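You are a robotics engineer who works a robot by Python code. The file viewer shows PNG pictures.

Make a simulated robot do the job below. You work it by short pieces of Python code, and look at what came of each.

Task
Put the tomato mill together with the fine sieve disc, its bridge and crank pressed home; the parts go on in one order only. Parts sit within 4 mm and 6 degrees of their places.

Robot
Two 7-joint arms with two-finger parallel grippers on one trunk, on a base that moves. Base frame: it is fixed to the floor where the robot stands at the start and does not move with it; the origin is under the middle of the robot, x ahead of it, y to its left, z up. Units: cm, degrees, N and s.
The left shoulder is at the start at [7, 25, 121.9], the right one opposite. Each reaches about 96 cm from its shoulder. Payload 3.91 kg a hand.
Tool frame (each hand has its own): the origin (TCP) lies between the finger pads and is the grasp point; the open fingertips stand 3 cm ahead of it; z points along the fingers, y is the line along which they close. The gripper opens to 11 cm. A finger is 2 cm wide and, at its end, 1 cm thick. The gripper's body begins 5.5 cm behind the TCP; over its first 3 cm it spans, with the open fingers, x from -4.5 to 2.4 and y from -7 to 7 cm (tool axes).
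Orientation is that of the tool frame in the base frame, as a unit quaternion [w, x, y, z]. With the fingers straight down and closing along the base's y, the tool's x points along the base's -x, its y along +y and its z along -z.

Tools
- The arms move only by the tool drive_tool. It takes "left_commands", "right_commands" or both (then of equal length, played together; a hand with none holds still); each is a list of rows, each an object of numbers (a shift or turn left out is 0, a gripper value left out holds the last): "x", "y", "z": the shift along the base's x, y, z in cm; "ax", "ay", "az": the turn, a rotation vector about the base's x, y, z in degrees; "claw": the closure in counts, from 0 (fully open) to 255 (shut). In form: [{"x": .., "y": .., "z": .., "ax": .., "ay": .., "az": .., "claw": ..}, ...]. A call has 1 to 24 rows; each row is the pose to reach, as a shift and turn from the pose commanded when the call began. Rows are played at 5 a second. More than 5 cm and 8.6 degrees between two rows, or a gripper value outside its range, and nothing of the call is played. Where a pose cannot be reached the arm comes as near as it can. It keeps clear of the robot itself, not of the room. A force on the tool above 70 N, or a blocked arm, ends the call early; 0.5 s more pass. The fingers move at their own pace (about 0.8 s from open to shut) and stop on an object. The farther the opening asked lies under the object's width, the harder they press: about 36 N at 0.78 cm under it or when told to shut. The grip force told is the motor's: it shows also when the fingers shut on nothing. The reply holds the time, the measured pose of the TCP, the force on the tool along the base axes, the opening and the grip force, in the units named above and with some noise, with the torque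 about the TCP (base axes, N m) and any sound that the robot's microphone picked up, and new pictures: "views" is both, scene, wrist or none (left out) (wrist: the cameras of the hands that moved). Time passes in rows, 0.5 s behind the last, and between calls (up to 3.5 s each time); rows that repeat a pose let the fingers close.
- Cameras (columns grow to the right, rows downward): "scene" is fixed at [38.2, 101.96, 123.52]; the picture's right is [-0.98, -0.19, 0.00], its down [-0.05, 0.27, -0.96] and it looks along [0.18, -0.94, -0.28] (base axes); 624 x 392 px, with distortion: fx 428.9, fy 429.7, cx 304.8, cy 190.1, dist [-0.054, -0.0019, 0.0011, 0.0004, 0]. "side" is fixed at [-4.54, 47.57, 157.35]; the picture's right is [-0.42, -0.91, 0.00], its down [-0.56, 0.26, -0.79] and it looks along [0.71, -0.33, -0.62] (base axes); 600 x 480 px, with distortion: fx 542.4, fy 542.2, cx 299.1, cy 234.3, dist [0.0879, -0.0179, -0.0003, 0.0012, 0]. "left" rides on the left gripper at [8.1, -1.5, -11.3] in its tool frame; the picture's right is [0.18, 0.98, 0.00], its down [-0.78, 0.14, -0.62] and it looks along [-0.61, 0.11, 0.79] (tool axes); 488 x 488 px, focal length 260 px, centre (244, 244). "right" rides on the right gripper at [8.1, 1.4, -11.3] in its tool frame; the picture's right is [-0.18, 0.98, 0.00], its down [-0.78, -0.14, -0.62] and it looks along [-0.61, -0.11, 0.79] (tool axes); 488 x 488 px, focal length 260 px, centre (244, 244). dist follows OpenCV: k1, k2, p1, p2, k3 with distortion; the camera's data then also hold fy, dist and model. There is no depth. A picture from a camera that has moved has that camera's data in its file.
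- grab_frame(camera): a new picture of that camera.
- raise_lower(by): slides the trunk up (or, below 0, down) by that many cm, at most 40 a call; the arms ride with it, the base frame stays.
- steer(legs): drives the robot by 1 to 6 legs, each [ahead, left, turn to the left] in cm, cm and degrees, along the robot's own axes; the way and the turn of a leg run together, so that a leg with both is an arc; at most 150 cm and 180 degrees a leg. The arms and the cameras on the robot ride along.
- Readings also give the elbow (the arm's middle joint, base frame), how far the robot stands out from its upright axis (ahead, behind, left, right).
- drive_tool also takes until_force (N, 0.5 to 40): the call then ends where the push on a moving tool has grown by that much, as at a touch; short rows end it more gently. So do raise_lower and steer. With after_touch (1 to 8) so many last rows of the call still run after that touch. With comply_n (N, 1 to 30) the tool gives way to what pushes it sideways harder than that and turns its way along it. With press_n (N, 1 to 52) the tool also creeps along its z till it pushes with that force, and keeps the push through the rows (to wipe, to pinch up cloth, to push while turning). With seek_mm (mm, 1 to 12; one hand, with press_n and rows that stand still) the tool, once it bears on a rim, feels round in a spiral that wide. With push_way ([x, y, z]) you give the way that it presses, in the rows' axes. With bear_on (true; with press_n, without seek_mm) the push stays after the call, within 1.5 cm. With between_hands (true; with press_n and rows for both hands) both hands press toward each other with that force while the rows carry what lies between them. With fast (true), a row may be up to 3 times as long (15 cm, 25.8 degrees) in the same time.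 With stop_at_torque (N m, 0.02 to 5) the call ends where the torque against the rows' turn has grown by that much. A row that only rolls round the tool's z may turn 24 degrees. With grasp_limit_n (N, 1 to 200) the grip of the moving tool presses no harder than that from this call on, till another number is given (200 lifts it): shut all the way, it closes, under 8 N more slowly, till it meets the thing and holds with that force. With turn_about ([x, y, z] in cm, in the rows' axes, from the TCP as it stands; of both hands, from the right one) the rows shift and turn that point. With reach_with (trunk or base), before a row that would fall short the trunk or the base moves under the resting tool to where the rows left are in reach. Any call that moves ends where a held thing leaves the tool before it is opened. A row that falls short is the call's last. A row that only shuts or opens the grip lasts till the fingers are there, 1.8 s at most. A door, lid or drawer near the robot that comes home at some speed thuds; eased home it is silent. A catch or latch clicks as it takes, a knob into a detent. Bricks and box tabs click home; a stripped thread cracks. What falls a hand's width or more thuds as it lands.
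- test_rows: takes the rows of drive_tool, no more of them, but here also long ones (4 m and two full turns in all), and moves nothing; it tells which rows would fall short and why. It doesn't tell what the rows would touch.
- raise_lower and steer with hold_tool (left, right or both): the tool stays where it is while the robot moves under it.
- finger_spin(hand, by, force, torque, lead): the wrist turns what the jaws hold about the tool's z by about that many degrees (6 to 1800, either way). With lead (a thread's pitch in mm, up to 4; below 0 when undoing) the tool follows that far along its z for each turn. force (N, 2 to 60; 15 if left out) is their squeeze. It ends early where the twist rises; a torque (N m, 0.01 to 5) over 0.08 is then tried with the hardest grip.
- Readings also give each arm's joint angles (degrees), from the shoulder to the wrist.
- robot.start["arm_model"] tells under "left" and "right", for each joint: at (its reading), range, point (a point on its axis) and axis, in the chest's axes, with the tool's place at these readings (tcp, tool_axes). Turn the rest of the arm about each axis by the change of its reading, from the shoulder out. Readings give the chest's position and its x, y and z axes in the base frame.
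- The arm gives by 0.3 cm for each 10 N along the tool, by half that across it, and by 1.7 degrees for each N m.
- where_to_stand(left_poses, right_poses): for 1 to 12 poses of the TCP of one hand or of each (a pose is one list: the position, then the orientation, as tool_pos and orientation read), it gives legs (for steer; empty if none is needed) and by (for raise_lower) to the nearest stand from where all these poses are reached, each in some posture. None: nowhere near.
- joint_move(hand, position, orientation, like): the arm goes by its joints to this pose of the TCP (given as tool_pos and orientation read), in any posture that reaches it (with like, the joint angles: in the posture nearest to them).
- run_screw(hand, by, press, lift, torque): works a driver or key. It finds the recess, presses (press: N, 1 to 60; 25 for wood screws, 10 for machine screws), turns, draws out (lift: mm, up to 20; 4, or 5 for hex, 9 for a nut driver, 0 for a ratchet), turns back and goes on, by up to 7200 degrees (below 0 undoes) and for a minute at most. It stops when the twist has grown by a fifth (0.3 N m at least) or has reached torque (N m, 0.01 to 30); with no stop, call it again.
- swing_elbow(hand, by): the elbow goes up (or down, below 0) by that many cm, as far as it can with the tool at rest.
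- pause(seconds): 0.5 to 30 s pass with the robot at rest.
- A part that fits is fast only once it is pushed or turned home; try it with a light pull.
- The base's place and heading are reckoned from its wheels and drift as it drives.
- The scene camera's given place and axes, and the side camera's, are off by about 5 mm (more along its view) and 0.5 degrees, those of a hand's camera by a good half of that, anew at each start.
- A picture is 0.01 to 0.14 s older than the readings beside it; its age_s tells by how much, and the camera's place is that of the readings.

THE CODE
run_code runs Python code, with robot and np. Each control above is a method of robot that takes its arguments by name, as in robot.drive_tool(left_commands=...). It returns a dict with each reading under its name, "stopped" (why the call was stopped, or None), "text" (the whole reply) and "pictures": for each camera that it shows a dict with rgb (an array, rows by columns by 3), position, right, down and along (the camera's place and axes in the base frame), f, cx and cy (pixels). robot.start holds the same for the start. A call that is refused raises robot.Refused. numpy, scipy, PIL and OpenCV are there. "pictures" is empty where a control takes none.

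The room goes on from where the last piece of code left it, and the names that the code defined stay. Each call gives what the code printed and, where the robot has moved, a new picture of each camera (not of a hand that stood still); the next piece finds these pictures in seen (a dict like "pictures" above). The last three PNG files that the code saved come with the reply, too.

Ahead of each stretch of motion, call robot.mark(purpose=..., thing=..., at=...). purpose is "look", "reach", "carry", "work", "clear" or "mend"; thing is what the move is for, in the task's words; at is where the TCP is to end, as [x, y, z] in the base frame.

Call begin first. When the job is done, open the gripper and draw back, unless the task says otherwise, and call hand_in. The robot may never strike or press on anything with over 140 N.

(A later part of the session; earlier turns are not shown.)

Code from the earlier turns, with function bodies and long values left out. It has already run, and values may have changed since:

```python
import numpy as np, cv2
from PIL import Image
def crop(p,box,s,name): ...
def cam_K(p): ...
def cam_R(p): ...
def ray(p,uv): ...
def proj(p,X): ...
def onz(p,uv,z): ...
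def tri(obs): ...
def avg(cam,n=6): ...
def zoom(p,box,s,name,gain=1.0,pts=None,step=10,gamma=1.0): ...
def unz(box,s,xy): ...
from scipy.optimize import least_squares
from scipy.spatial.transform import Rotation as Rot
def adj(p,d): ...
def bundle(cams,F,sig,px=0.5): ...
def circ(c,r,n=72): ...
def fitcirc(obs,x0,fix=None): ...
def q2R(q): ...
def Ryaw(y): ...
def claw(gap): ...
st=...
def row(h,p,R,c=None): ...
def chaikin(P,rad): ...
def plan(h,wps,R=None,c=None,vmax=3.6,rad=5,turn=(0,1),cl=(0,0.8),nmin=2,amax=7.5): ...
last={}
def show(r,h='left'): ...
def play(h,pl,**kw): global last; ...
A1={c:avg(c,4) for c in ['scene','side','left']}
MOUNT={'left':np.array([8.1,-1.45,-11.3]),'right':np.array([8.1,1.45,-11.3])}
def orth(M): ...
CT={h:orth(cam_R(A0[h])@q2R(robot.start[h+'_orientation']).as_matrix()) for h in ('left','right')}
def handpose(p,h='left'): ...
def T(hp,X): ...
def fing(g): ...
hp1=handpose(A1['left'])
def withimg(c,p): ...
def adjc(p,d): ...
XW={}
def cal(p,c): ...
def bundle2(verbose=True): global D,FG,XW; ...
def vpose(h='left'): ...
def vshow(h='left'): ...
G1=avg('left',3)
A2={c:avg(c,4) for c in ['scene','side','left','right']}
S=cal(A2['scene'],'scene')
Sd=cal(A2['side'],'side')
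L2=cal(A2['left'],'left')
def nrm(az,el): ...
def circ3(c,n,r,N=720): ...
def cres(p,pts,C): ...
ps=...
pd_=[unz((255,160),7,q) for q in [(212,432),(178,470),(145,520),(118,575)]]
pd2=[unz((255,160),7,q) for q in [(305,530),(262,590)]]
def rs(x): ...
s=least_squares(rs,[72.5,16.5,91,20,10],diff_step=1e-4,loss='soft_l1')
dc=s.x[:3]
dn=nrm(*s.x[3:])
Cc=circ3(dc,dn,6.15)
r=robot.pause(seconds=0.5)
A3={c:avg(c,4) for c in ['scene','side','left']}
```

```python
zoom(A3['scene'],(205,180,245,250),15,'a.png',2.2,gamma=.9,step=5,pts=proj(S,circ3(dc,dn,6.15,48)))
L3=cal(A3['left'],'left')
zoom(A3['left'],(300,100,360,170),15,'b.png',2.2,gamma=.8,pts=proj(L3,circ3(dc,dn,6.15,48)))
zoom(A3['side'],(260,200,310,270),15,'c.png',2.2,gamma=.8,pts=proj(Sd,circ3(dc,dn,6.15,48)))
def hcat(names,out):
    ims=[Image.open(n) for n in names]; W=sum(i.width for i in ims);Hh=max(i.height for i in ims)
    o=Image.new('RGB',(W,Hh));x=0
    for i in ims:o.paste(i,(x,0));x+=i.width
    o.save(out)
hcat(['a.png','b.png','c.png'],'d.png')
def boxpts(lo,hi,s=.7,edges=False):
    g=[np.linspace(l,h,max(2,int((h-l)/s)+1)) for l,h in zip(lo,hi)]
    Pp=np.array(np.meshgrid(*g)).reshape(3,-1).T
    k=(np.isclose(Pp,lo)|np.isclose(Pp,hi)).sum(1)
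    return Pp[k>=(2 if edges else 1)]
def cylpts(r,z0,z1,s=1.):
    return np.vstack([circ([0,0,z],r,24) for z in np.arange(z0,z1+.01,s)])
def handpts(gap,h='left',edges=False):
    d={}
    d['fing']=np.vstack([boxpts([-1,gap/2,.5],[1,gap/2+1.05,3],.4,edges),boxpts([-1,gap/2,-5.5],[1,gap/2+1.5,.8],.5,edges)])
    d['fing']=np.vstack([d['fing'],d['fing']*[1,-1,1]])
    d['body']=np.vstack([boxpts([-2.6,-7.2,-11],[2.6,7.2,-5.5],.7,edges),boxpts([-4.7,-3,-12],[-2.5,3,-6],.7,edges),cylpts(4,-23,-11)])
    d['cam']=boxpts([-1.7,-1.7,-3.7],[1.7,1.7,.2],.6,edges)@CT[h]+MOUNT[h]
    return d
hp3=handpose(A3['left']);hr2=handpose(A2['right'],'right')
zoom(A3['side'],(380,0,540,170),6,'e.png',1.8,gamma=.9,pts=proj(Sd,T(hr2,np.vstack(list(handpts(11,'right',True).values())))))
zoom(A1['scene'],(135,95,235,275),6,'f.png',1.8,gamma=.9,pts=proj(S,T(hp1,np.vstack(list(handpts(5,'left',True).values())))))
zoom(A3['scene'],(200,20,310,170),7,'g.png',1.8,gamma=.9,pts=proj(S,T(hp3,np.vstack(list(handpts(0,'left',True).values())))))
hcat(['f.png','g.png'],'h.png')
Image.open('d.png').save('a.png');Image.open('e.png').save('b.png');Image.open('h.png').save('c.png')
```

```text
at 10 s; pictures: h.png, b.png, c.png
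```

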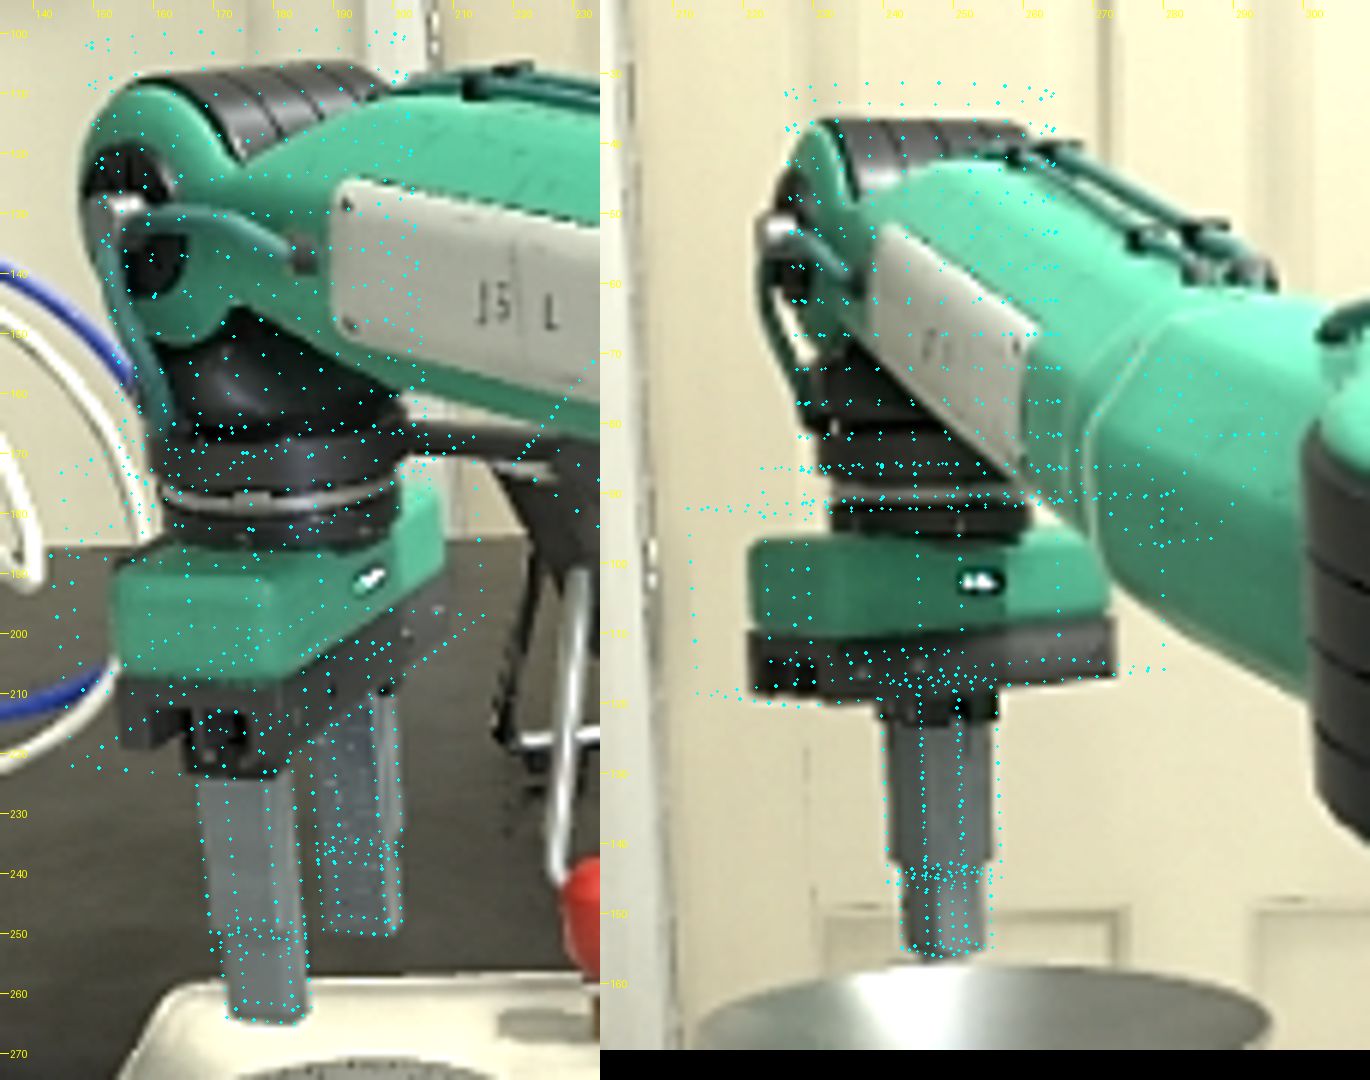

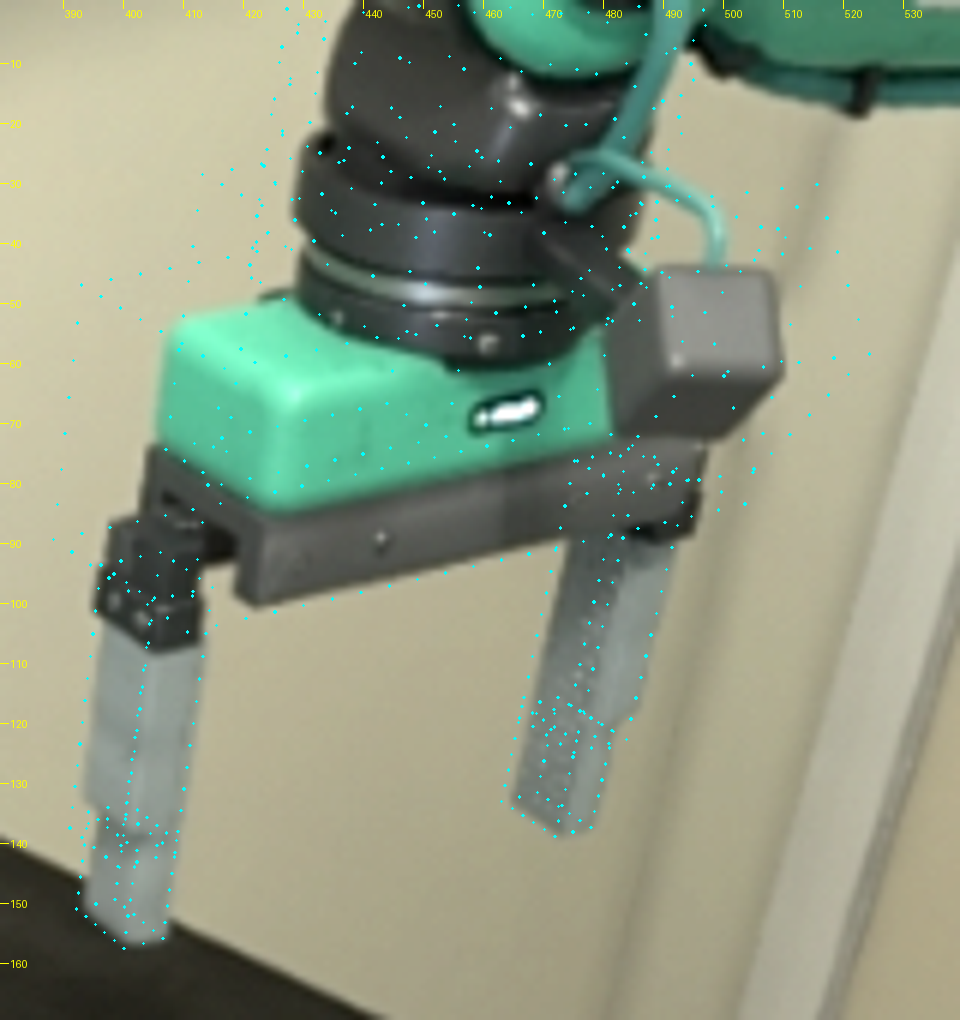

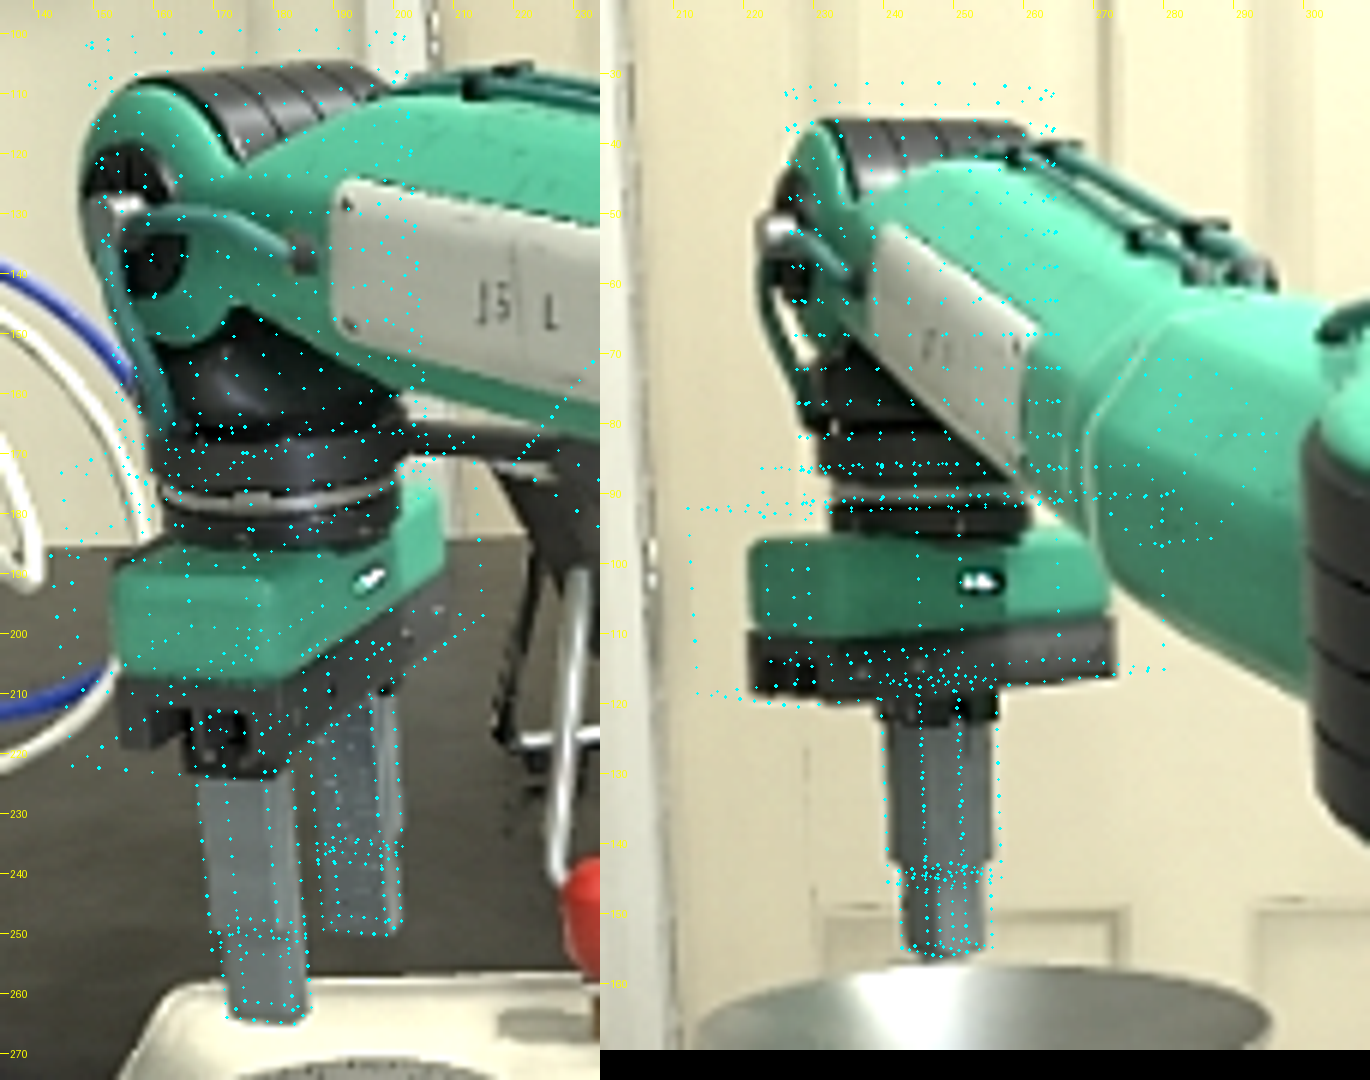

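View /workdir/runs/start0/d.png

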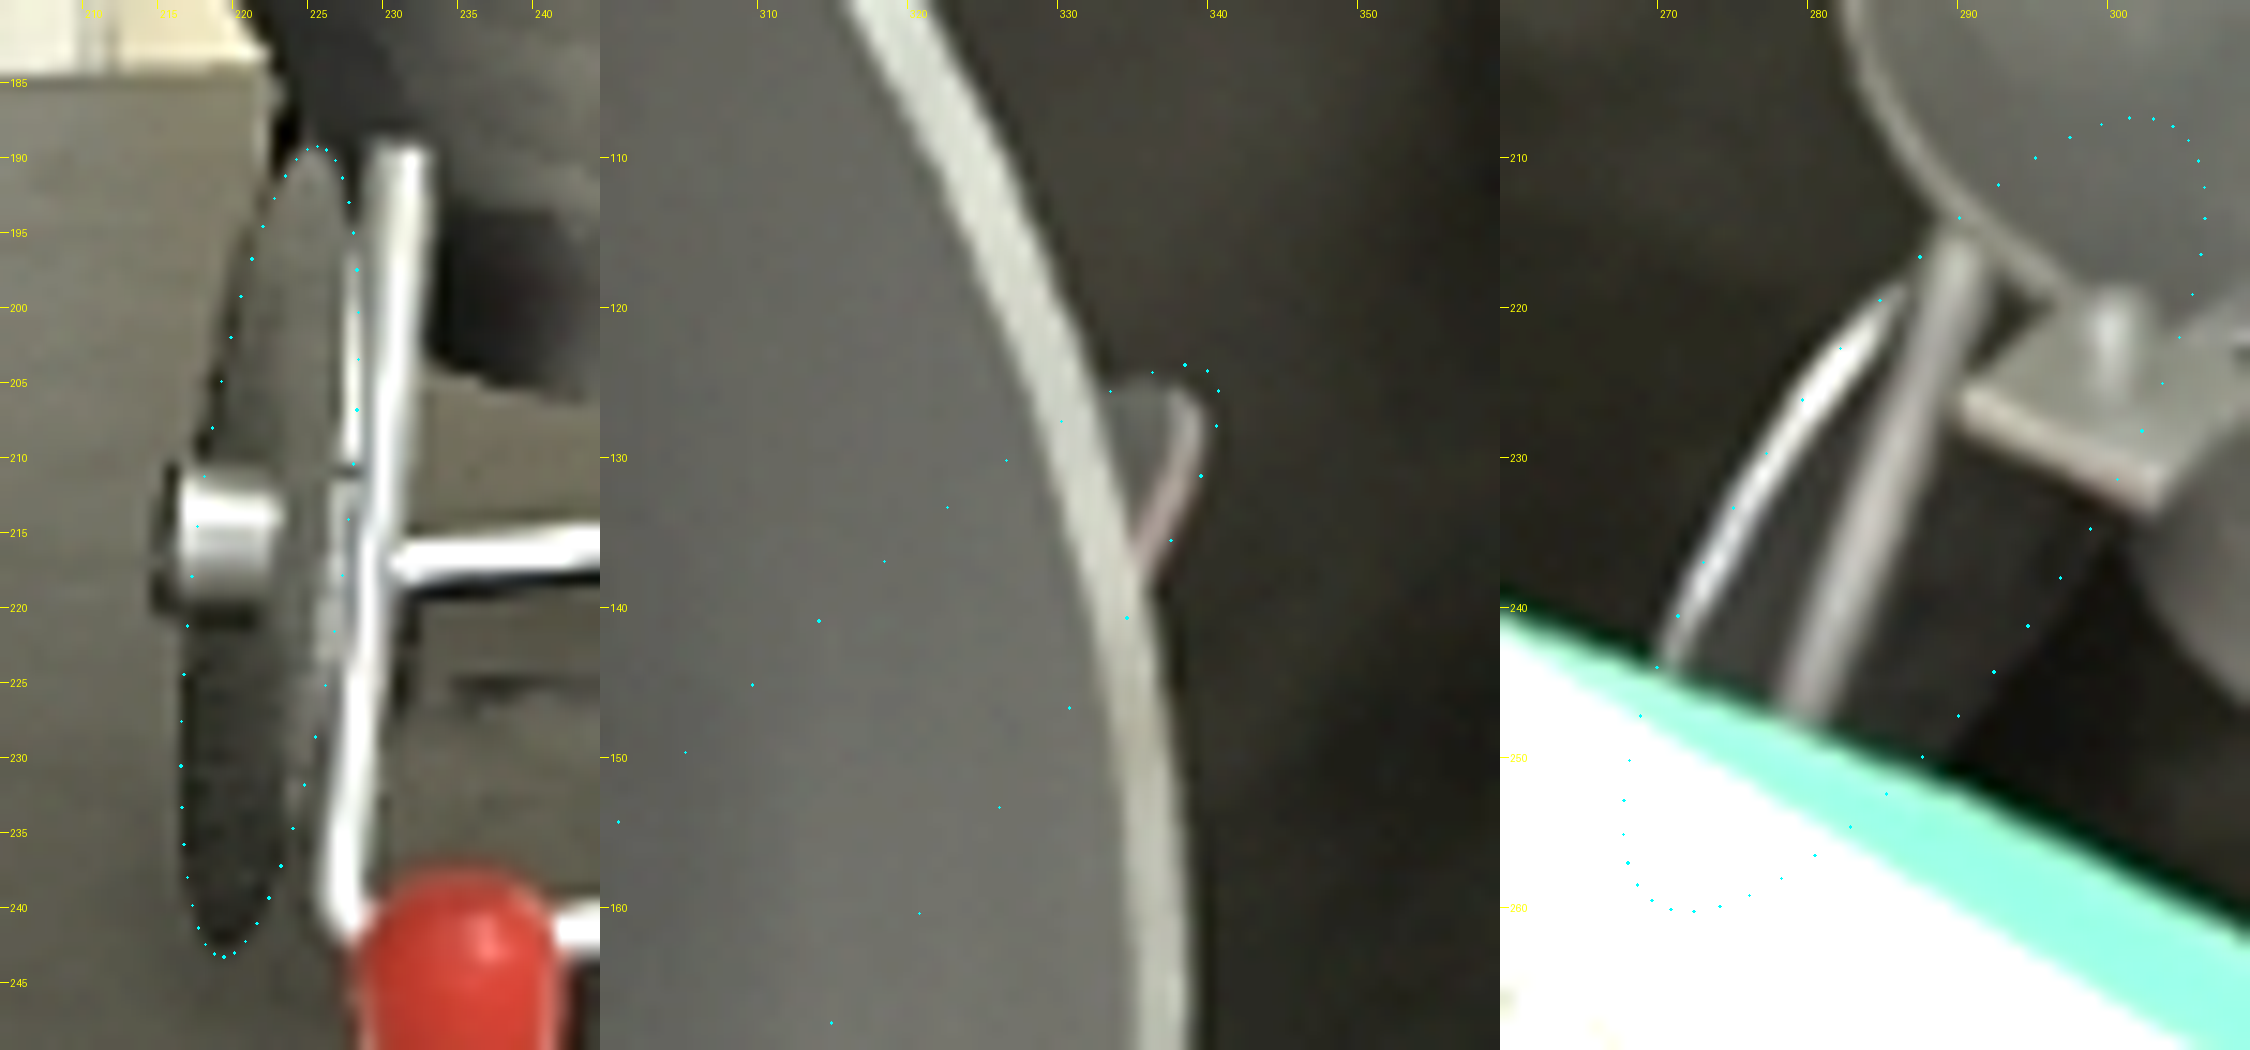

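```python
from scipy.spatial import cKDTree
BC=np.array([67.25,7.3]); th=np.radians(28.4); U=np.array([np.cos(th),np.sin(th),0]); W=np.array([-np.sin(th),np.cos(th),0]); Z=np.array([0,0,1.])
def M(u,w,z): return np.r_[BC,0]+u*U+w*W+z*Z
def toM(p): d=np.array(p)-np.r_[BC,0]; return np.array([d@U,d@W,d[2]])
def seg(a,b,s=.3): a=np.array(a,float);b=np.array(b,float); return np.linspace(a,b,int(np.linalg.norm(b-a)/s)+2)
OB={}
OB['bowl']=(np.vstack([circ([*BC,z],np.interp(z,[92.7,95.5,101.1],[6.5,6.9,9.76]),160) for z in np.arange(92.7,101.15,.4)]),0)
OB['lug']=(np.array([M(u,s*w,101.2) for s in(1,-1) for u in np.linspace(-1.4,1.4,6) for w in np.linspace(9.6,12,6)]+[M(0,s*10.65,z) for s in (1,-1) for z in(101.6,102,102.4)]),.2)
OB['legs']=(np.vstack([seg(M(a*6.5,b*5.2,97.3),M(a*8.05,b*8.4,86.5)) for a in(1,-1) for b in(1,-1)]+[seg(M(-8,b*8.4,86.3),M(8,b*8.4,86.3)) for b in(1,-1)]),.42)
OB['knob']=(seg([65.06,28.35,88],[65.06,28.35,90.4]),1.4)
OB['crank']=(seg([58.3,26.6,87],[65,28.3,87]),1.4)
OB['bridge']=(seg(XW['bR']-Z,XW['bL']-Z),1.6)
OB['paddle']=(seg([57.2,46.5,86],[57.2,46.5,96.2]),.9)
OB['blades']=(seg([56,51.6,86.5],[58.7,41.3,86.5]),1.6)
OB['coarse']=(np.vstack([circ([66.07,52.35,86.4],r_,100) for r_ in(2,4,6.1)]+[circ([66.07,52.35,87.9],1.2,20)]),0)
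tc=[(79.95,29.0),(51.9,21.9),(46.0,54.9),(72.0,62.0)]
tc=[onz(Sd,(208,251),86.25),onz(Sd,(289,326),86.25),onz(Sd,(104,440),86.25),onz(Sd,(38,333),86.25)]; print(np.round(tc,1))
OB['tray']=(np.vstack([seg(tc[i],tc[(i+1)%4]) for i in range(4)]),.1)
def hose(px,a,b):
    # scene pixels onto the vertical plane through a and b
    a=np.array(a,float);b=np.array(b,float);n=np.array([-(b-a)[1],(b-a)[0],0]);out=[]
    for q in px:
        o,v=ray(S,unz((60,115),6,q)); out.append(o+v*((np.r_[a,0]-o)@n)/(v@n))
    return np.vstack([seg(out[i],out[i+1]) for i in range(len(out)-1)])
hs=[hose([(260,120),(400,133),(520,193),(600,300),(627,400),(600,520),(520,580),(320,600)],(95.2,22.4),(84.8,18.9)),
hose([(200,140),(340,150),(470,210),(560,320),(595,440),(550,590),(440,650),(250,665)],(94,26.5),(83.5,23.2)),
hose([(140,170),(280,178),(400,255),(470,370),(480,465)],(92.8,30.7),(82,32.4)),
hose([(40,210),(190,220),(330,310),(480,465)],(90.5,38.5),(82,32.4)),
hose([(0,245),(170,270),(290,370),(360,500),(365,585)],(89.2,42.5),(78.1,44)),
hose([(-100,300),(30,310),(200,420),(365,585)],(87,50),(78.1,44)),
hose([(-220,350),(0,370),(200,500),(310,660),(335,790),(250,980),(-80,1060)],(85.4,54.8),(74.5,51.1))]
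OB['hoses']=(np.vstack(hs),.35)
print([toM(h_[(h_@U).argmin()]).round(1) for h_ in hs])
KD={k:(cKDTree(v[0]),v[1]) for k,v in OB.items()}
def handpts(gap,h='left',edges=False):
    d={}
    f=np.vstack([boxpts([-1,gap/2,.5],[1,gap/2+1.05,3.03],.3,edges),boxpts([-1,gap/2,-5.5],[1,gap/2+1.5,.6],.5,edges)])
    d['fing']=np.vstack([f,f*[1,-1,1]])
    d['body']=np.vstack([boxpts([-2.4,-6.3,-10],[2.4,6.3,-5.5],.7,edges),boxpts([-4.6,-3,-12],[-2.4,3,-5.5],.7,edges),cylpts(4,-22,-10)])
    d['cam']=boxpts([-1.5,-1.5,-3.5],[1.5,1.5,0],.6,edges)@CT[h]+MOUNT[h]
    return d
def clear(Pw,rad=0,skip=()):
    o={k:t.query(Pw)[0].min()-r_-rad for k,(t,r_) in KD.items() if k not in skip}; o['table']=Pw[:,2].min()-84.8-rad
    k=min(o,key=o.get); return k,round(float(o[k]),2)
AM=robot.start['arm_model']['left']
def fk(q,ch=np.array([.55,0,121.95])):
    Rr=np.eye(3);t=np.zeros(3);pts=[];axs=[]
    for i in range(7):
        a=np.array(AM['axis'][i]);p=np.array(AM['point'][i]); pts.append(Rr@p+t+ch);axs.append(Rr@a)
        Ri=Rot.from_rotvec(a*np.radians(q[i]-AM['at'][i])).as_matrix(); t=t+Rr@(p-Ri@p);Rr=Rr@Ri
    return Rr@np.array(AM['tcp'])+t+ch,Rr@orth(np.array(AM['tool_axes']).T),np.array(pts),np.array(axs)
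def ik(p,R,q):
    q=np.array(q,float)
    for it in range(30):
        pp,RR,pts,axs=fk(q); e=np.r_[p-pp,30*(R*Rot.from_matrix(RR).inv()).as_rotvec()]
        if np.linalg.norm(e)<.01:break
        J=np.vstack([np.cross(axs,pp-pts).T,30*axs.T]); q+=np.degrees(J.T@np.linalg.solve(J@J.T+np.eye(6)*1.,e))
    return q
def check(pl,gap=None,held=None,q=None,skip=(),every=1):
    q=np.array(last['left_joint angles']) if q is None else q
    for i,(p,R,c) in enumerate(pl):
        g=gap if gap is not None else 11*(1-c/255); hp=(np.array(p),R.as_matrix()); q=ik(np.array(p),R,q); pts=fk(q)[2]
        if i%every and i<len(pl)-1: continue
        o={k:clear(T(hp,v),skip=skip) for k,v in handpts(g).items()}; o['arm']=clear(seg(pts[3],pts[5],1),5.5)
        if held is not None:o['held']=clear(T(hp,held),skip=skip)
        print(i,np.round(p,1),q.round(0),' '.join(f'{k}:{v[0]} {v[1]}' for k,v in o.items()))
    return q
def edgegrasp(dc,dn,psi,rt,sgn):
    a=np.cross(Z,dn);a/=np.linalg.norm(a);b=np.cross(dn,a); d=np.cos(np.radians(psi))*a+np.sin(np.radians(psi))*b
    z=-d;y=sgn*dn;x=np.cross(y,z); return dc-.12*dn+(rt+3)*d,Rot.from_matrix(np.c_[x,y,z]),d
dc=dc-.2*W
for sgn in(1,-1):
    pg,Rg,dd=edgegrasp(dc,dn,33,4.7,sgn); print('sgn',sgn,'x axis',Rg.as_matrix()[:,0].round(2),pg.round(2))
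    pl=plan('left',[(68,24,108),pg+6*dd+3*Z,pg+4*dd],Rg,claw(2.5),amax=8.3,turn=(0,.9)); pl.append((pg,Rg,claw(2.5)))
    check(pl,every=2)
```

```text
[[80.2 29.1 86.2]
 [54.8 22.3 86.2]
 [46.4 54.5 86.2]
 [71.4 61.4 86.2]]
[array([20.6,  1.9, 99.6]), array([21.7,  6.3, 99.3]), array([ 24.9,  15.1, 101.1]), array([ 24.9,  15.1, 101.1]), array([ 27.1,  27.1, 103.6]), array([ 27.2,  27.1, 101.3]), array([27.4, 35. , 98.8])]
sgn 1 x axis [-0.11  0.56 -0.82] [69.22 19.39 94.89]
0 [ 67.6  11.1 107.5] [  83.   24.  -72.   79.   81. -103.   19.] fing:bowl 5.6 body:lug 11.53 cam:lug 15.35 arm:lug 16.14
2 [ 67.7  14.5 107.6] [ 80.  32. -69.  87.  78. -95.  13.] fing:bowl 3.57 body:lug 10.24 cam:lug 14.52 arm:lug 17.12
4 [ 67.9  19.6 107.8] [ 75.  43. -64.  95.  78. -81.   1.] fing:bowl 3.7 body:lug 9.37 cam:lug 15.38 arm:lug 18.43
6 [ 67.4  23.7 105.6] [ 66.  52. -59. 100.  80. -63. -14.] fing:bowl 4.24 body:lug 9.06 cam:paddle 14.47 arm:paddle 17.0
8 [ 66.7  23.1 100.6] [ 54.  55. -57. 101.  86. -44. -31.] fing:lug 2.89 body:lug 5.74 cam:paddle 8.09 arm:paddle 11.31
10 [67.1 22.2 97.4] [ 49.  54. -56.  99.  89. -38. -41.] fing:bowl 3.57 body:lug 3.92 cam:bridge 6.4 arm:paddle 8.13
12 [69.2 19.4 94.9] [ 50.  48. -58.  94.  86. -36. -41.] fing:legs 0.22 body:lug 1.4 cam:knob 3.2 arm:paddle 7.17
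sgn -1 x axis [ 0.11 -0.56  0.82] [69.22 19.39 94.89]
0 [ 67.6  10.9 107.5] [  83.   23.  -72.   78.   81. -103.   21.] fing:bowl 5.81 body:lug 11.63 cam:lug 15.55 arm:lug 16.03
2 [ 67.6  12.4 107.5] [  82.   25.  -69.   77.   84. -103.   28.] fing:bowl 4.84 body:lug 11.17 cam:lug 15.7 arm:lug 16.25
4 [ 67.7  14.5 107.6] [  79.   28.  -65.   77.   89. -101.   38.] fing:bowl 3.77 body:lug 10.91 cam:lug 16.07 arm:lug 16.88
6 [ 67.8  16.7 107.7] [ 76.  32. -61.  77.  93. -99.  49.] fing:bowl 3.16 body:lug 11.13 cam:lug 16.62 arm:paddle 17.48
8 [ 67.8  18.9 107.8] [ 73.  36. -58.  78.  97. -94.  60.] fing:bowl 3.71 body:lug 11.7 cam:lug 17.33 arm:paddle 16.52
10 [ 67.9  21.  107.7] [ 69.  40. -54.  80. 100. -89.  71.] fing:bowl 4.66 body:lug 12.18 cam:lug 18.03 arm:paddle 15.61
12 [ 67.7  23.  106.8] [ 65.  44. -51.  83. 103. -82.  82.] fing:lug 4.82 body:hoses 11.68 cam:lug 18.16 arm:paddle 14.47
14 [ 67.2  23.7 104.9] [ 59.  48. -49.  88. 103. -72.  94.] fing:lug 3.9 body:lug 10.81 cam:lug 17.03 arm:paddle 12.82
16 [ 66.7  23.5 102.8] [ 53.  51. -49.  93. 101. -60. 109.] fing:lug 3.09 body:lug 8.8 cam:lug 15.39 arm:paddle 11.13
18 [ 66.7  23.1 100.6] [ 49.  53. -49.  97.  95. -49. 125.] fing:lug 3.07 body:lug 6.7 cam:lug 13.72 arm:paddle 9.71
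20 [66.9 22.6 98.5] [ 47.  53. -51. 100.  88. -41. 140.] fing:bowl 3.38 body:lug 4.71 cam:lug 11.97 arm:paddle 8.7
22 [67.1 22.1 97.2] [ 46.  52. -51.  98.  87. -40. 139.] fing:bowl 3.6 body:lug 4.15 cam:lug 10.58 arm:paddle 7.88
24 [69.2 19.4 94.9] [ 47.  47. -53.  94.  84. -39. 139.] fing:legs 0.22 body:lug 2.39 cam:lug 7.52 arm:paddle 7.08
at 10 s; pictures: none, as the robot has not moved
```

```python
zoom(A3['scene'],(145,255,255,320),10,'a.png',1.3)
zoom(A2['right'],(410,130,488,220),10,'b.png',1.1)
def laypose(c,az,el,rt=4.7):
    b=nrm(az,el); z=-b; y=Z-(Z@z)*z; y/=np.linalg.norm(y); x=np.cross(y,z)
    return np.array(c)+(rt+3)*b,Rot.from_matrix(np.c_[x,y,z]),b
held=np.vstack([np.c_[r_*np.cos(t_),np.full(60,y_),7.7+r_*np.sin(t_)] for t_ in [np.linspace(0,2*np.pi,60)] for r_,y_ in[(6.15,0),(5,0),(4,0),(1.2,1.5)]])
pg,Rg,dd=edgegrasp(dc,dn,30,4.7,1)
pl=plan('left',[(68,24.5,108),pg+6*dd+3*Z,pg+4*dd],Rg,claw(2.5),amax=7,turn=(0,.9)); pl1=list(pl); pl.append((pg,Rg,claw(2.5)))
q=check(pl,every=3)
sv=dict(st['left']); st['left'].update(p=pg,R=Rg,c=255.)
pL,RL,bL=laypose((69.8,38.9,90.5),195,35)
pl2=plan('left',[pg+1.2*dd+.8*dn,pg+9*dd+2*dn+3*Z,pL+5*Z+np.array([1,-3,0]),pL],RL,amax=7,turn=(0.3,.95),rad=3)
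q=check(pl2,gap=.25,held=held,q=q)
st['left']=sv
t=robot.test_rows(left_commands=[row('left',x[0],x[1]) for x in pl1[::2]+[pl[-1]]+pl2[1::2]]);print(t['text'])
```

```text
0 [ 67.6  11.1 107.5] [  83.   24.  -72.   79.   81. -103.   19.] fing:bowl 5.65 body:lug 11.55 cam:lug 15.37 arm:lug 16.12
3 [ 67.8  16.1 107.7] [ 79.  35. -68.  90.  78. -90.  10.] fing:bowl 3.4 body:lug 9.77 cam:lug 14.42 arm:lug 17.55
6 [ 67.8  22.6 107.4] [ 70.  49. -61.  98.  80. -71.  -7.] fing:bowl 4.81 body:lug 9.78 cam:lug 16.37 arm:paddle 18.48
9 [ 66.6  23.8 101.7] [ 55.  56. -56. 101.  86. -46. -28.] fing:bowl 3.27 body:lug 6.83 cam:paddle 8.25 arm:paddle 12.21
12 [67.  22.5 96.8] [ 47.  54. -54.  98.  94. -35. -46.] fing:bowl 4.0 body:lug 4.2 cam:bridge 5.13 arm:paddle 6.85
14 [69.2 19.6 94.6] [ 48.  48. -56.  93.  91. -34. -46.] fing:legs 0.28 body:lug 1.71 cam:knob 2.86 arm:paddle 6.25
0 [69.2 19.8 94.7] [ 48.  48. -56.  93.  91. -35. -46.] fing:legs 0.31 body:lug 1.8 cam:knob 3.07 arm:paddle 6.21 held:bowl 0.06
1 [69.1 20.5 95.2] [ 48.  49. -56.  93.  92. -35. -47.] fing:legs 0.99 body:lug 2.17 cam:knob 3.75 arm:paddle 6.17 held:bowl 0.17
2 [68.9 21.4 96.1] [ 48.  50. -55.  94.  93. -36. -47.] fing:legs 2.18 body:lug 3.02 cam:knob 4.94 arm:paddle 6.31 held:bowl 0.23
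3 [68.4 22.5 97.2] [ 48.  52. -54.  95.  95. -37. -48.] fing:legs 3.61 body:lug 4.1 cam:bridge 6.08 arm:paddle 6.7 held:bowl 0.17
4 [67.9 23.5 98.4] [ 48.  54. -53.  96.  96. -37. -48.] fing:bowl 4.54 body:lug 5.2 cam:bridge 7.0 arm:paddle 7.26 held:bowl 0.12
5 [67.5 24.5 99.6] [ 48.  55. -53.  98.  97. -38. -48.] fing:bowl 4.87 body:lug 6.51 cam:paddle 6.22 arm:paddle 7.92 held:bowl 0.09
6 [ 67.   25.5 100.7] [ 52.  58. -56. 101.  87. -39. -40.] fing:bowl 5.61 body:lug 7.31 cam:paddle 5.52 arm:paddle 10.24 held:bowl 0.68
7 [ 66.5  26.8 101.5] [ 54.  60. -57. 104.  78. -41. -33.] fing:lug 6.86 body:lug 8.25 cam:paddle 5.69 arm:paddle 12.12 held:bowl 1.91
8 [ 66.   28.3 101.7] [ 55.  62. -59. 107.  70. -44. -28.] fing:knob 7.15 body:lug 9.16 cam:paddle 6.25 arm:paddle 13.32 held:bowl 3.69
9 [ 65.6  29.8 101.4] [ 55.  63. -59. 109.  62. -46. -24.] fing:knob 6.66 body:lug 9.61 cam:paddle 6.85 arm:paddle 13.89 held:tray 4.83
10 [ 65.3  31.3 100.9] [ 55.  64. -60. 111.  54. -50. -21.] fing:knob 6.51 body:lug 9.94 cam:paddle 7.21 arm:paddle 14.16 held:tray 4.96
11 [ 65.   32.8 100.3] [ 55.  64. -61. 112.  46. -53. -19.] fing:knob 6.63 body:lug 10.4 cam:paddle 7.16 arm:paddle 14.2 held:tray 5.4
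12 [64.7 34.1 99.4] [ 54.  64. -62. 113.  38. -56. -17.] fing:knob 6.44 body:bridge 9.67 cam:paddle 6.94 arm:paddle 13.96 held:table 5.14
13 [64.4 35.2 98.3] [ 53.  64. -64. 114.  30. -60. -15.] fing:knob 6.41 body:bridge 8.36 cam:paddle 6.69 arm:paddle 13.52 held:tray 4.35
14 [64.1 36.  97. ] [ 52.  63. -65. 115.  22. -64. -13.] fing:knob 6.59 body:bridge 6.86 cam:paddle 6.48 arm:paddle 13.02 held:tray 3.45
15 [63.9 36.7 95.8] [ 51.  62. -67. 114.  16. -67. -12.] fing:knob 6.91 body:bridge 5.59 cam:paddle 6.31 arm:paddle 12.58 held:tray 2.79
16 [63.8 37.1 95.1] [ 50.  63. -67. 114.  15. -66. -12.] fing:knob 7.02 body:bridge 4.93 cam:paddle 5.83 arm:paddle 12.08 held:table 2.4
17 [63.7 37.3 94.9] [ 50.  63. -67. 114.  15. -65. -12.] fing:blades 7.02 body:bridge 4.71 cam:paddle 5.67 arm:paddle 11.91 held:table 2.17
every row is in reach
at 10 s; pictures: scene, side, a.png, b.png
```

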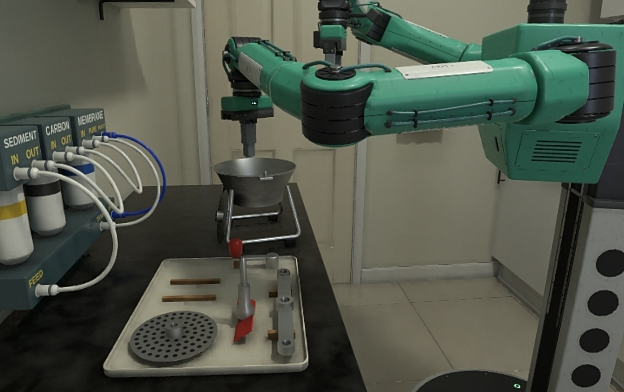

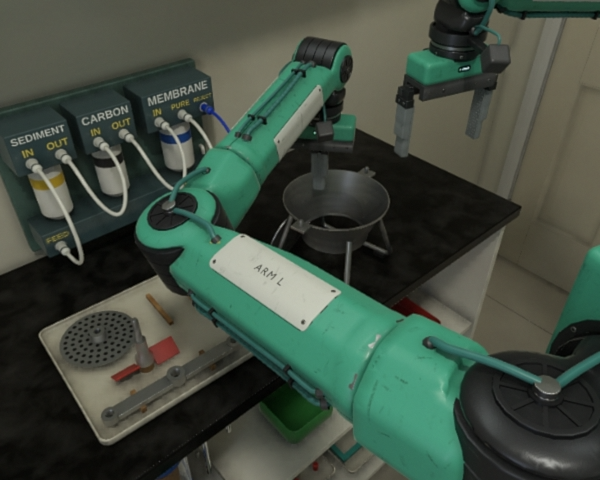

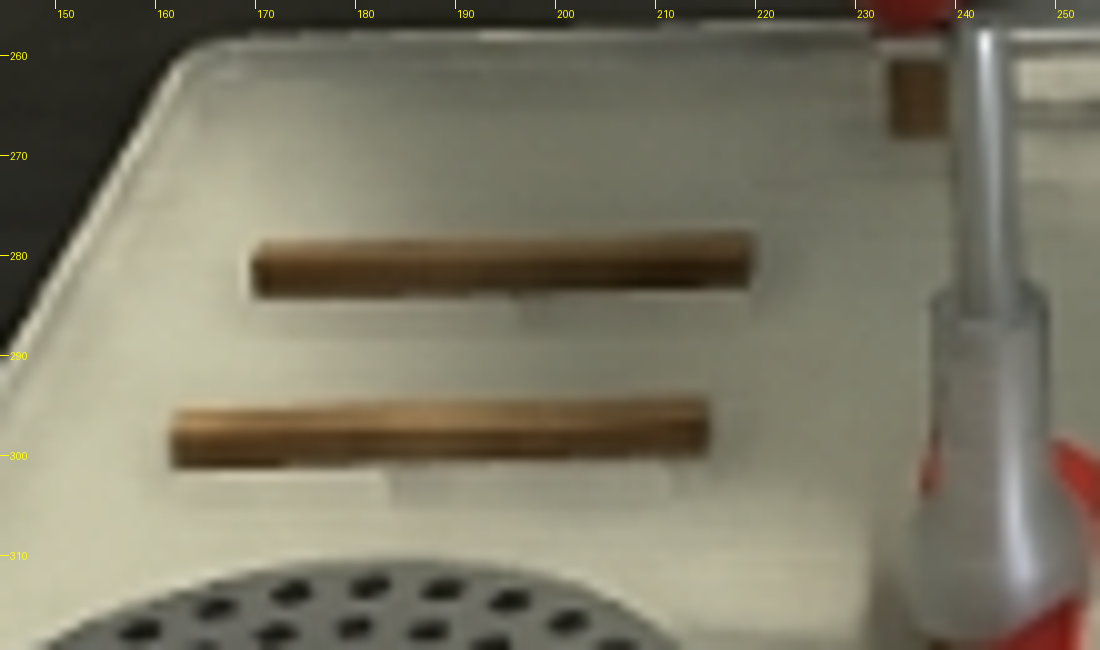

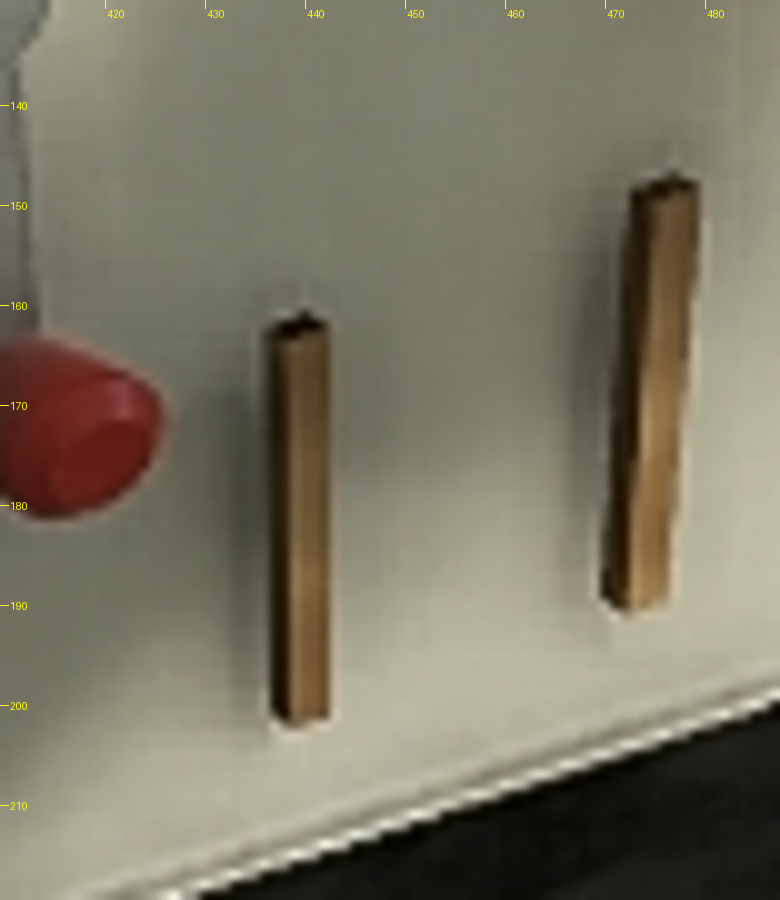

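```python
st['left']['p']=hp3[0].copy(); st['left']['R']=Rot.from_matrix(hp3[1])
robot.mark(purpose='mend',thing='fine sieve disc',at=[float(v) for v in pg])
pl=plan('left',[(68,24.5,108.3),pg+6*dd+3*Z,pg+4*dd],Rg,claw(2.5),amax=6.5,vmax=3,turn=(0,.9))
r=play('left',pl); hp4=vshow(); print(r['left_joint angles'],r['left_elbow']); print((Rot.from_matrix(hp4[1])*Rg.inv()).as_rotvec(degrees=True))
A4={c:avg(c,4) for c in ['scene','side','left']}
L4=cal(A4['left'],'left')
zoom(A4['left'],(150,40,350,290),5,'a.png',2.2,gamma=.8,pts=np.r_[proj(L4,circ3(dc,dn,6.15,48)),proj(L4,seg(M(6.5,5.2,97.3),M(8.05,8.4,86.5),1))])
```

```text
t 13.5 stop None pos [66.91, 22.74, 96.64] ypr [-84.52 -31.   -55.34] F [0.5, -0.8, -0.2] M [-0.01, -0.05, 0.0] gap 2.49 0.0
V [66.9  22.73 96.53] [-84.61 -31.09 -55.23] cmd [67.12 22.43 96.51]
[45.9, 53.7, -53.5, 98.6, 92.4, -35.5, -45.3] [25.67, 56.34, 105.47]
[ 0.01517746 -0.01295904  0.06001243]
at 13 s; pictures: scene, left, side, a.png
```

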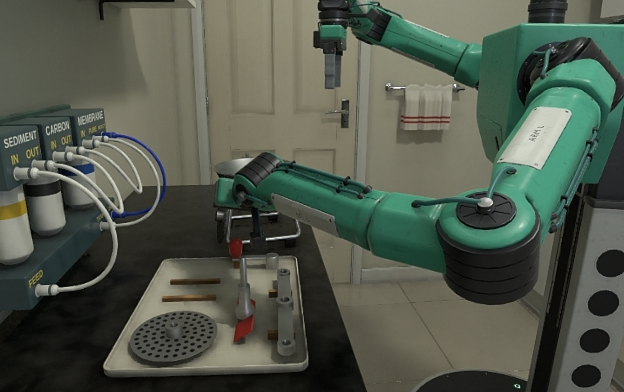

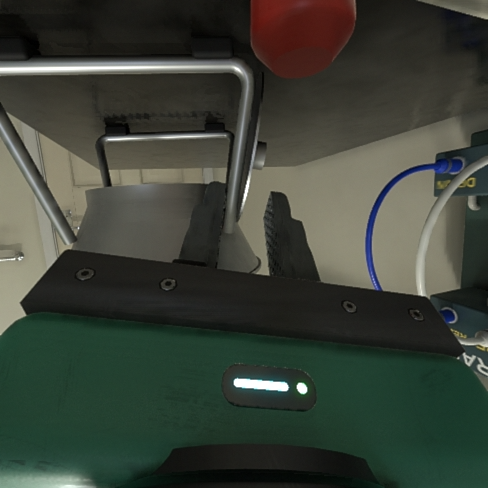

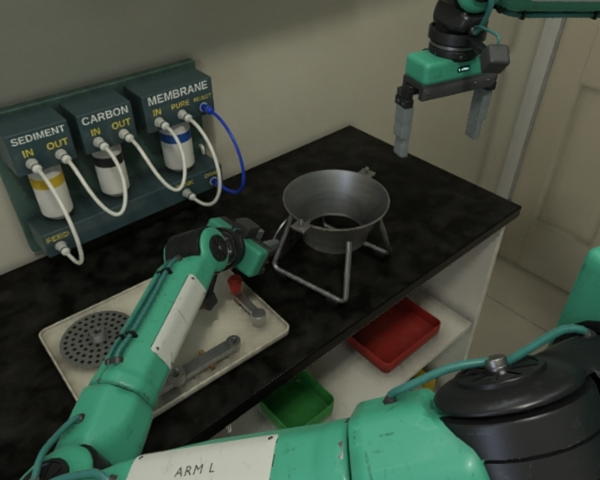

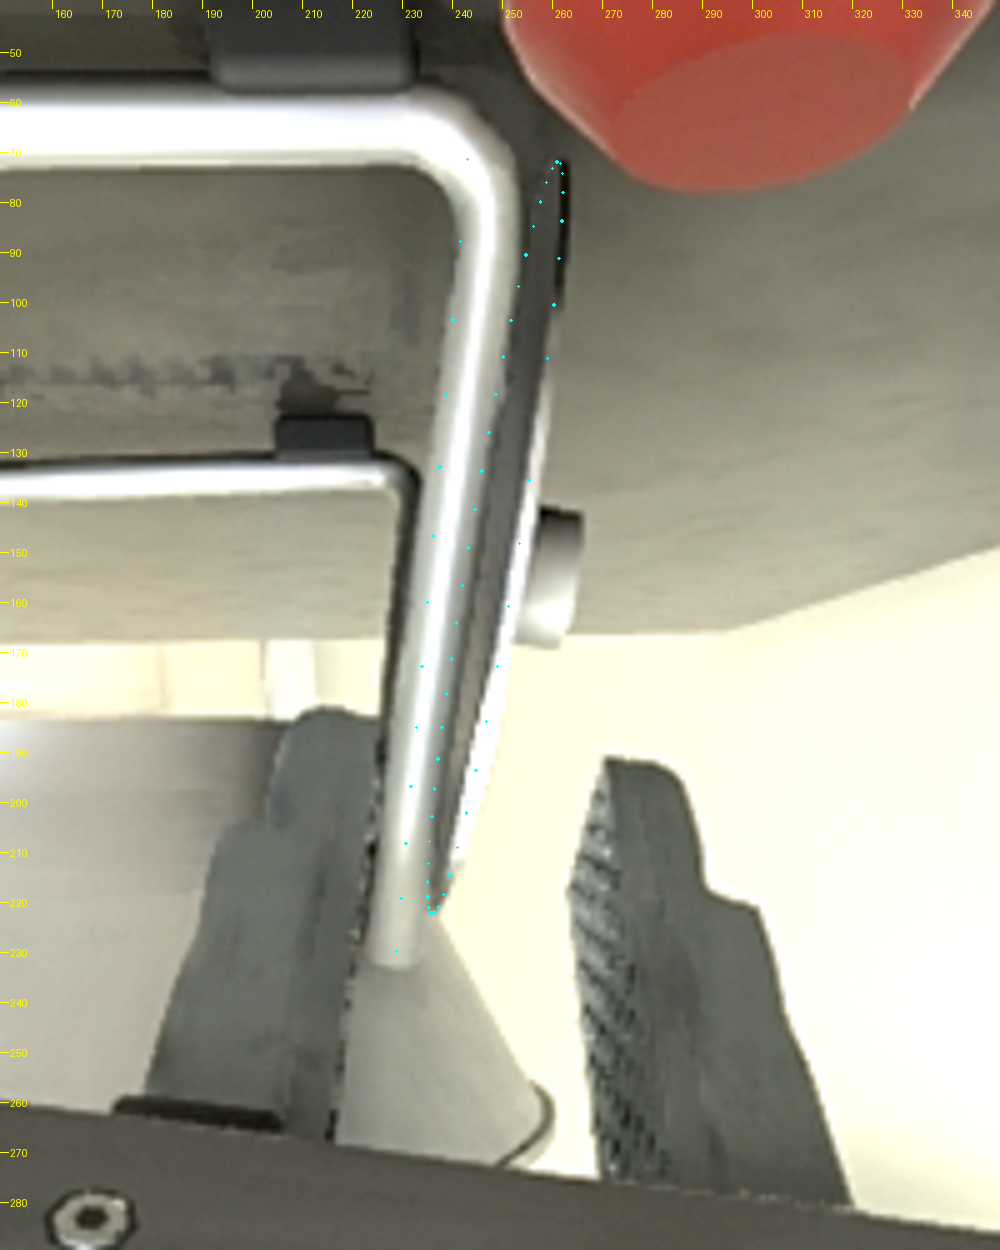

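```python
def plane(p,a,b):
    o,v=ray(p,a);_,w=ray(p,b);n=np.cross(v,w);n/=np.linalg.norm(n);return n,n@o
n1,d1=plane(L4,unz((150,40),5,(394,940)),unz((150,40),5,(485,260)))
leg=[]
for q_ in [unz((265,155),7,(180,435)),unz((265,155),7,(72,740))]:
    o,v=ray(Sd,q_); leg.append(o+v*(d1-n1@o)/(n1@v))
print([toM(x).round(2) for x in leg])
dc2=dc+.1*dn
for rt in(4.6,4.7,4.8,4.9):
    pg,Rg,dd=edgegrasp(dc2,dn,30,rt,1)
    print(rt,[cKDTree(seg(leg[0],leg[1],.05)).query(T((pg,Rg.as_matrix()),handpts(g)['fing']))[0].min()-.45 for g in(2,.25)])
zoom(A4['side'],(250,200,310,280),12,'a.png',2.0,gamma=.8,pts=proj(Sd,circ3(dc2-.12*dn,dn,6.15,48)))
```

```text
[array([ 6.48,  5.23, 97.1 ]), array([ 8.34,  7.96, 87.24])]
4.6 [np.float64(0.11369695757750092), np.float64(0.06471078420528625)]
4.7 [np.float64(0.20306539198194745), np.float64(0.1609060961152518)]
4.8 [np.float64(0.2937440147588521), np.float64(0.2570127379021277)]
4.9 [np.float64(0.38616624703977304), np.float64(0.3533833240900502)]
at 13 s; pictures: a.png
```

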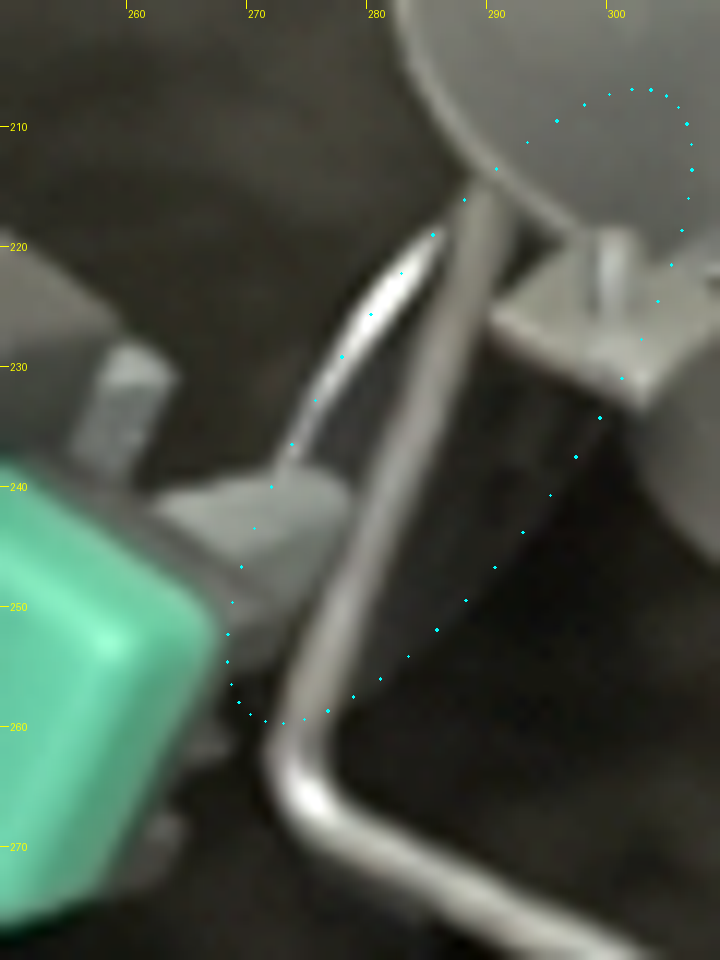

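```python
def rebase(h='left'):
    hp=vpose(h); st[h]['p']=hp[0].copy(); return hp
rebase()
pg,Rg,dd=edgegrasp(dc2,dn,30,4.65,1)
pl=plan('left',[pg],Rg,claw(1.8),vmax=1.2)
r=play('left',pl,until_force=4); hp5=vshow(); print('err tool frame',(hp5[0]-pg)@hp5[1])
A5={c:avg(c,3) for c in ['side','left']}
L5=cal(A5['left'],'left')
zoom(A5['left'],(170,60,330,290),5,'a.png',2.2,gamma=.8,pts=np.r_[proj(L5,circ3(dc2,dn,6.15,48))])
zoom(A5['side'],(250,200,310,280),12,'b.png',2.0,gamma=.8)
```

```text
t 16.2 stop stopped in row 7 (left hand): the force on the tool changed by as much as was asked; the commanded pose now lies on the row's line, as far along as the tool got pos [69.46, 19.69, 94.56] ypr [-84.58 -31.06 -55.43] F [-1.4, 1.1, 0.5] M [0.01, -0.01, -0.01] gap 1.75 0.4
V [69.41 19.62 94.58] [-84.82 -31.18 -55.59] cmd [69.46 19.69 94.56]
err tool frame [-0.03224231  0.1027638   0.04896267]
at 16 s; pictures: scene, left, side, a.png, b.png
```

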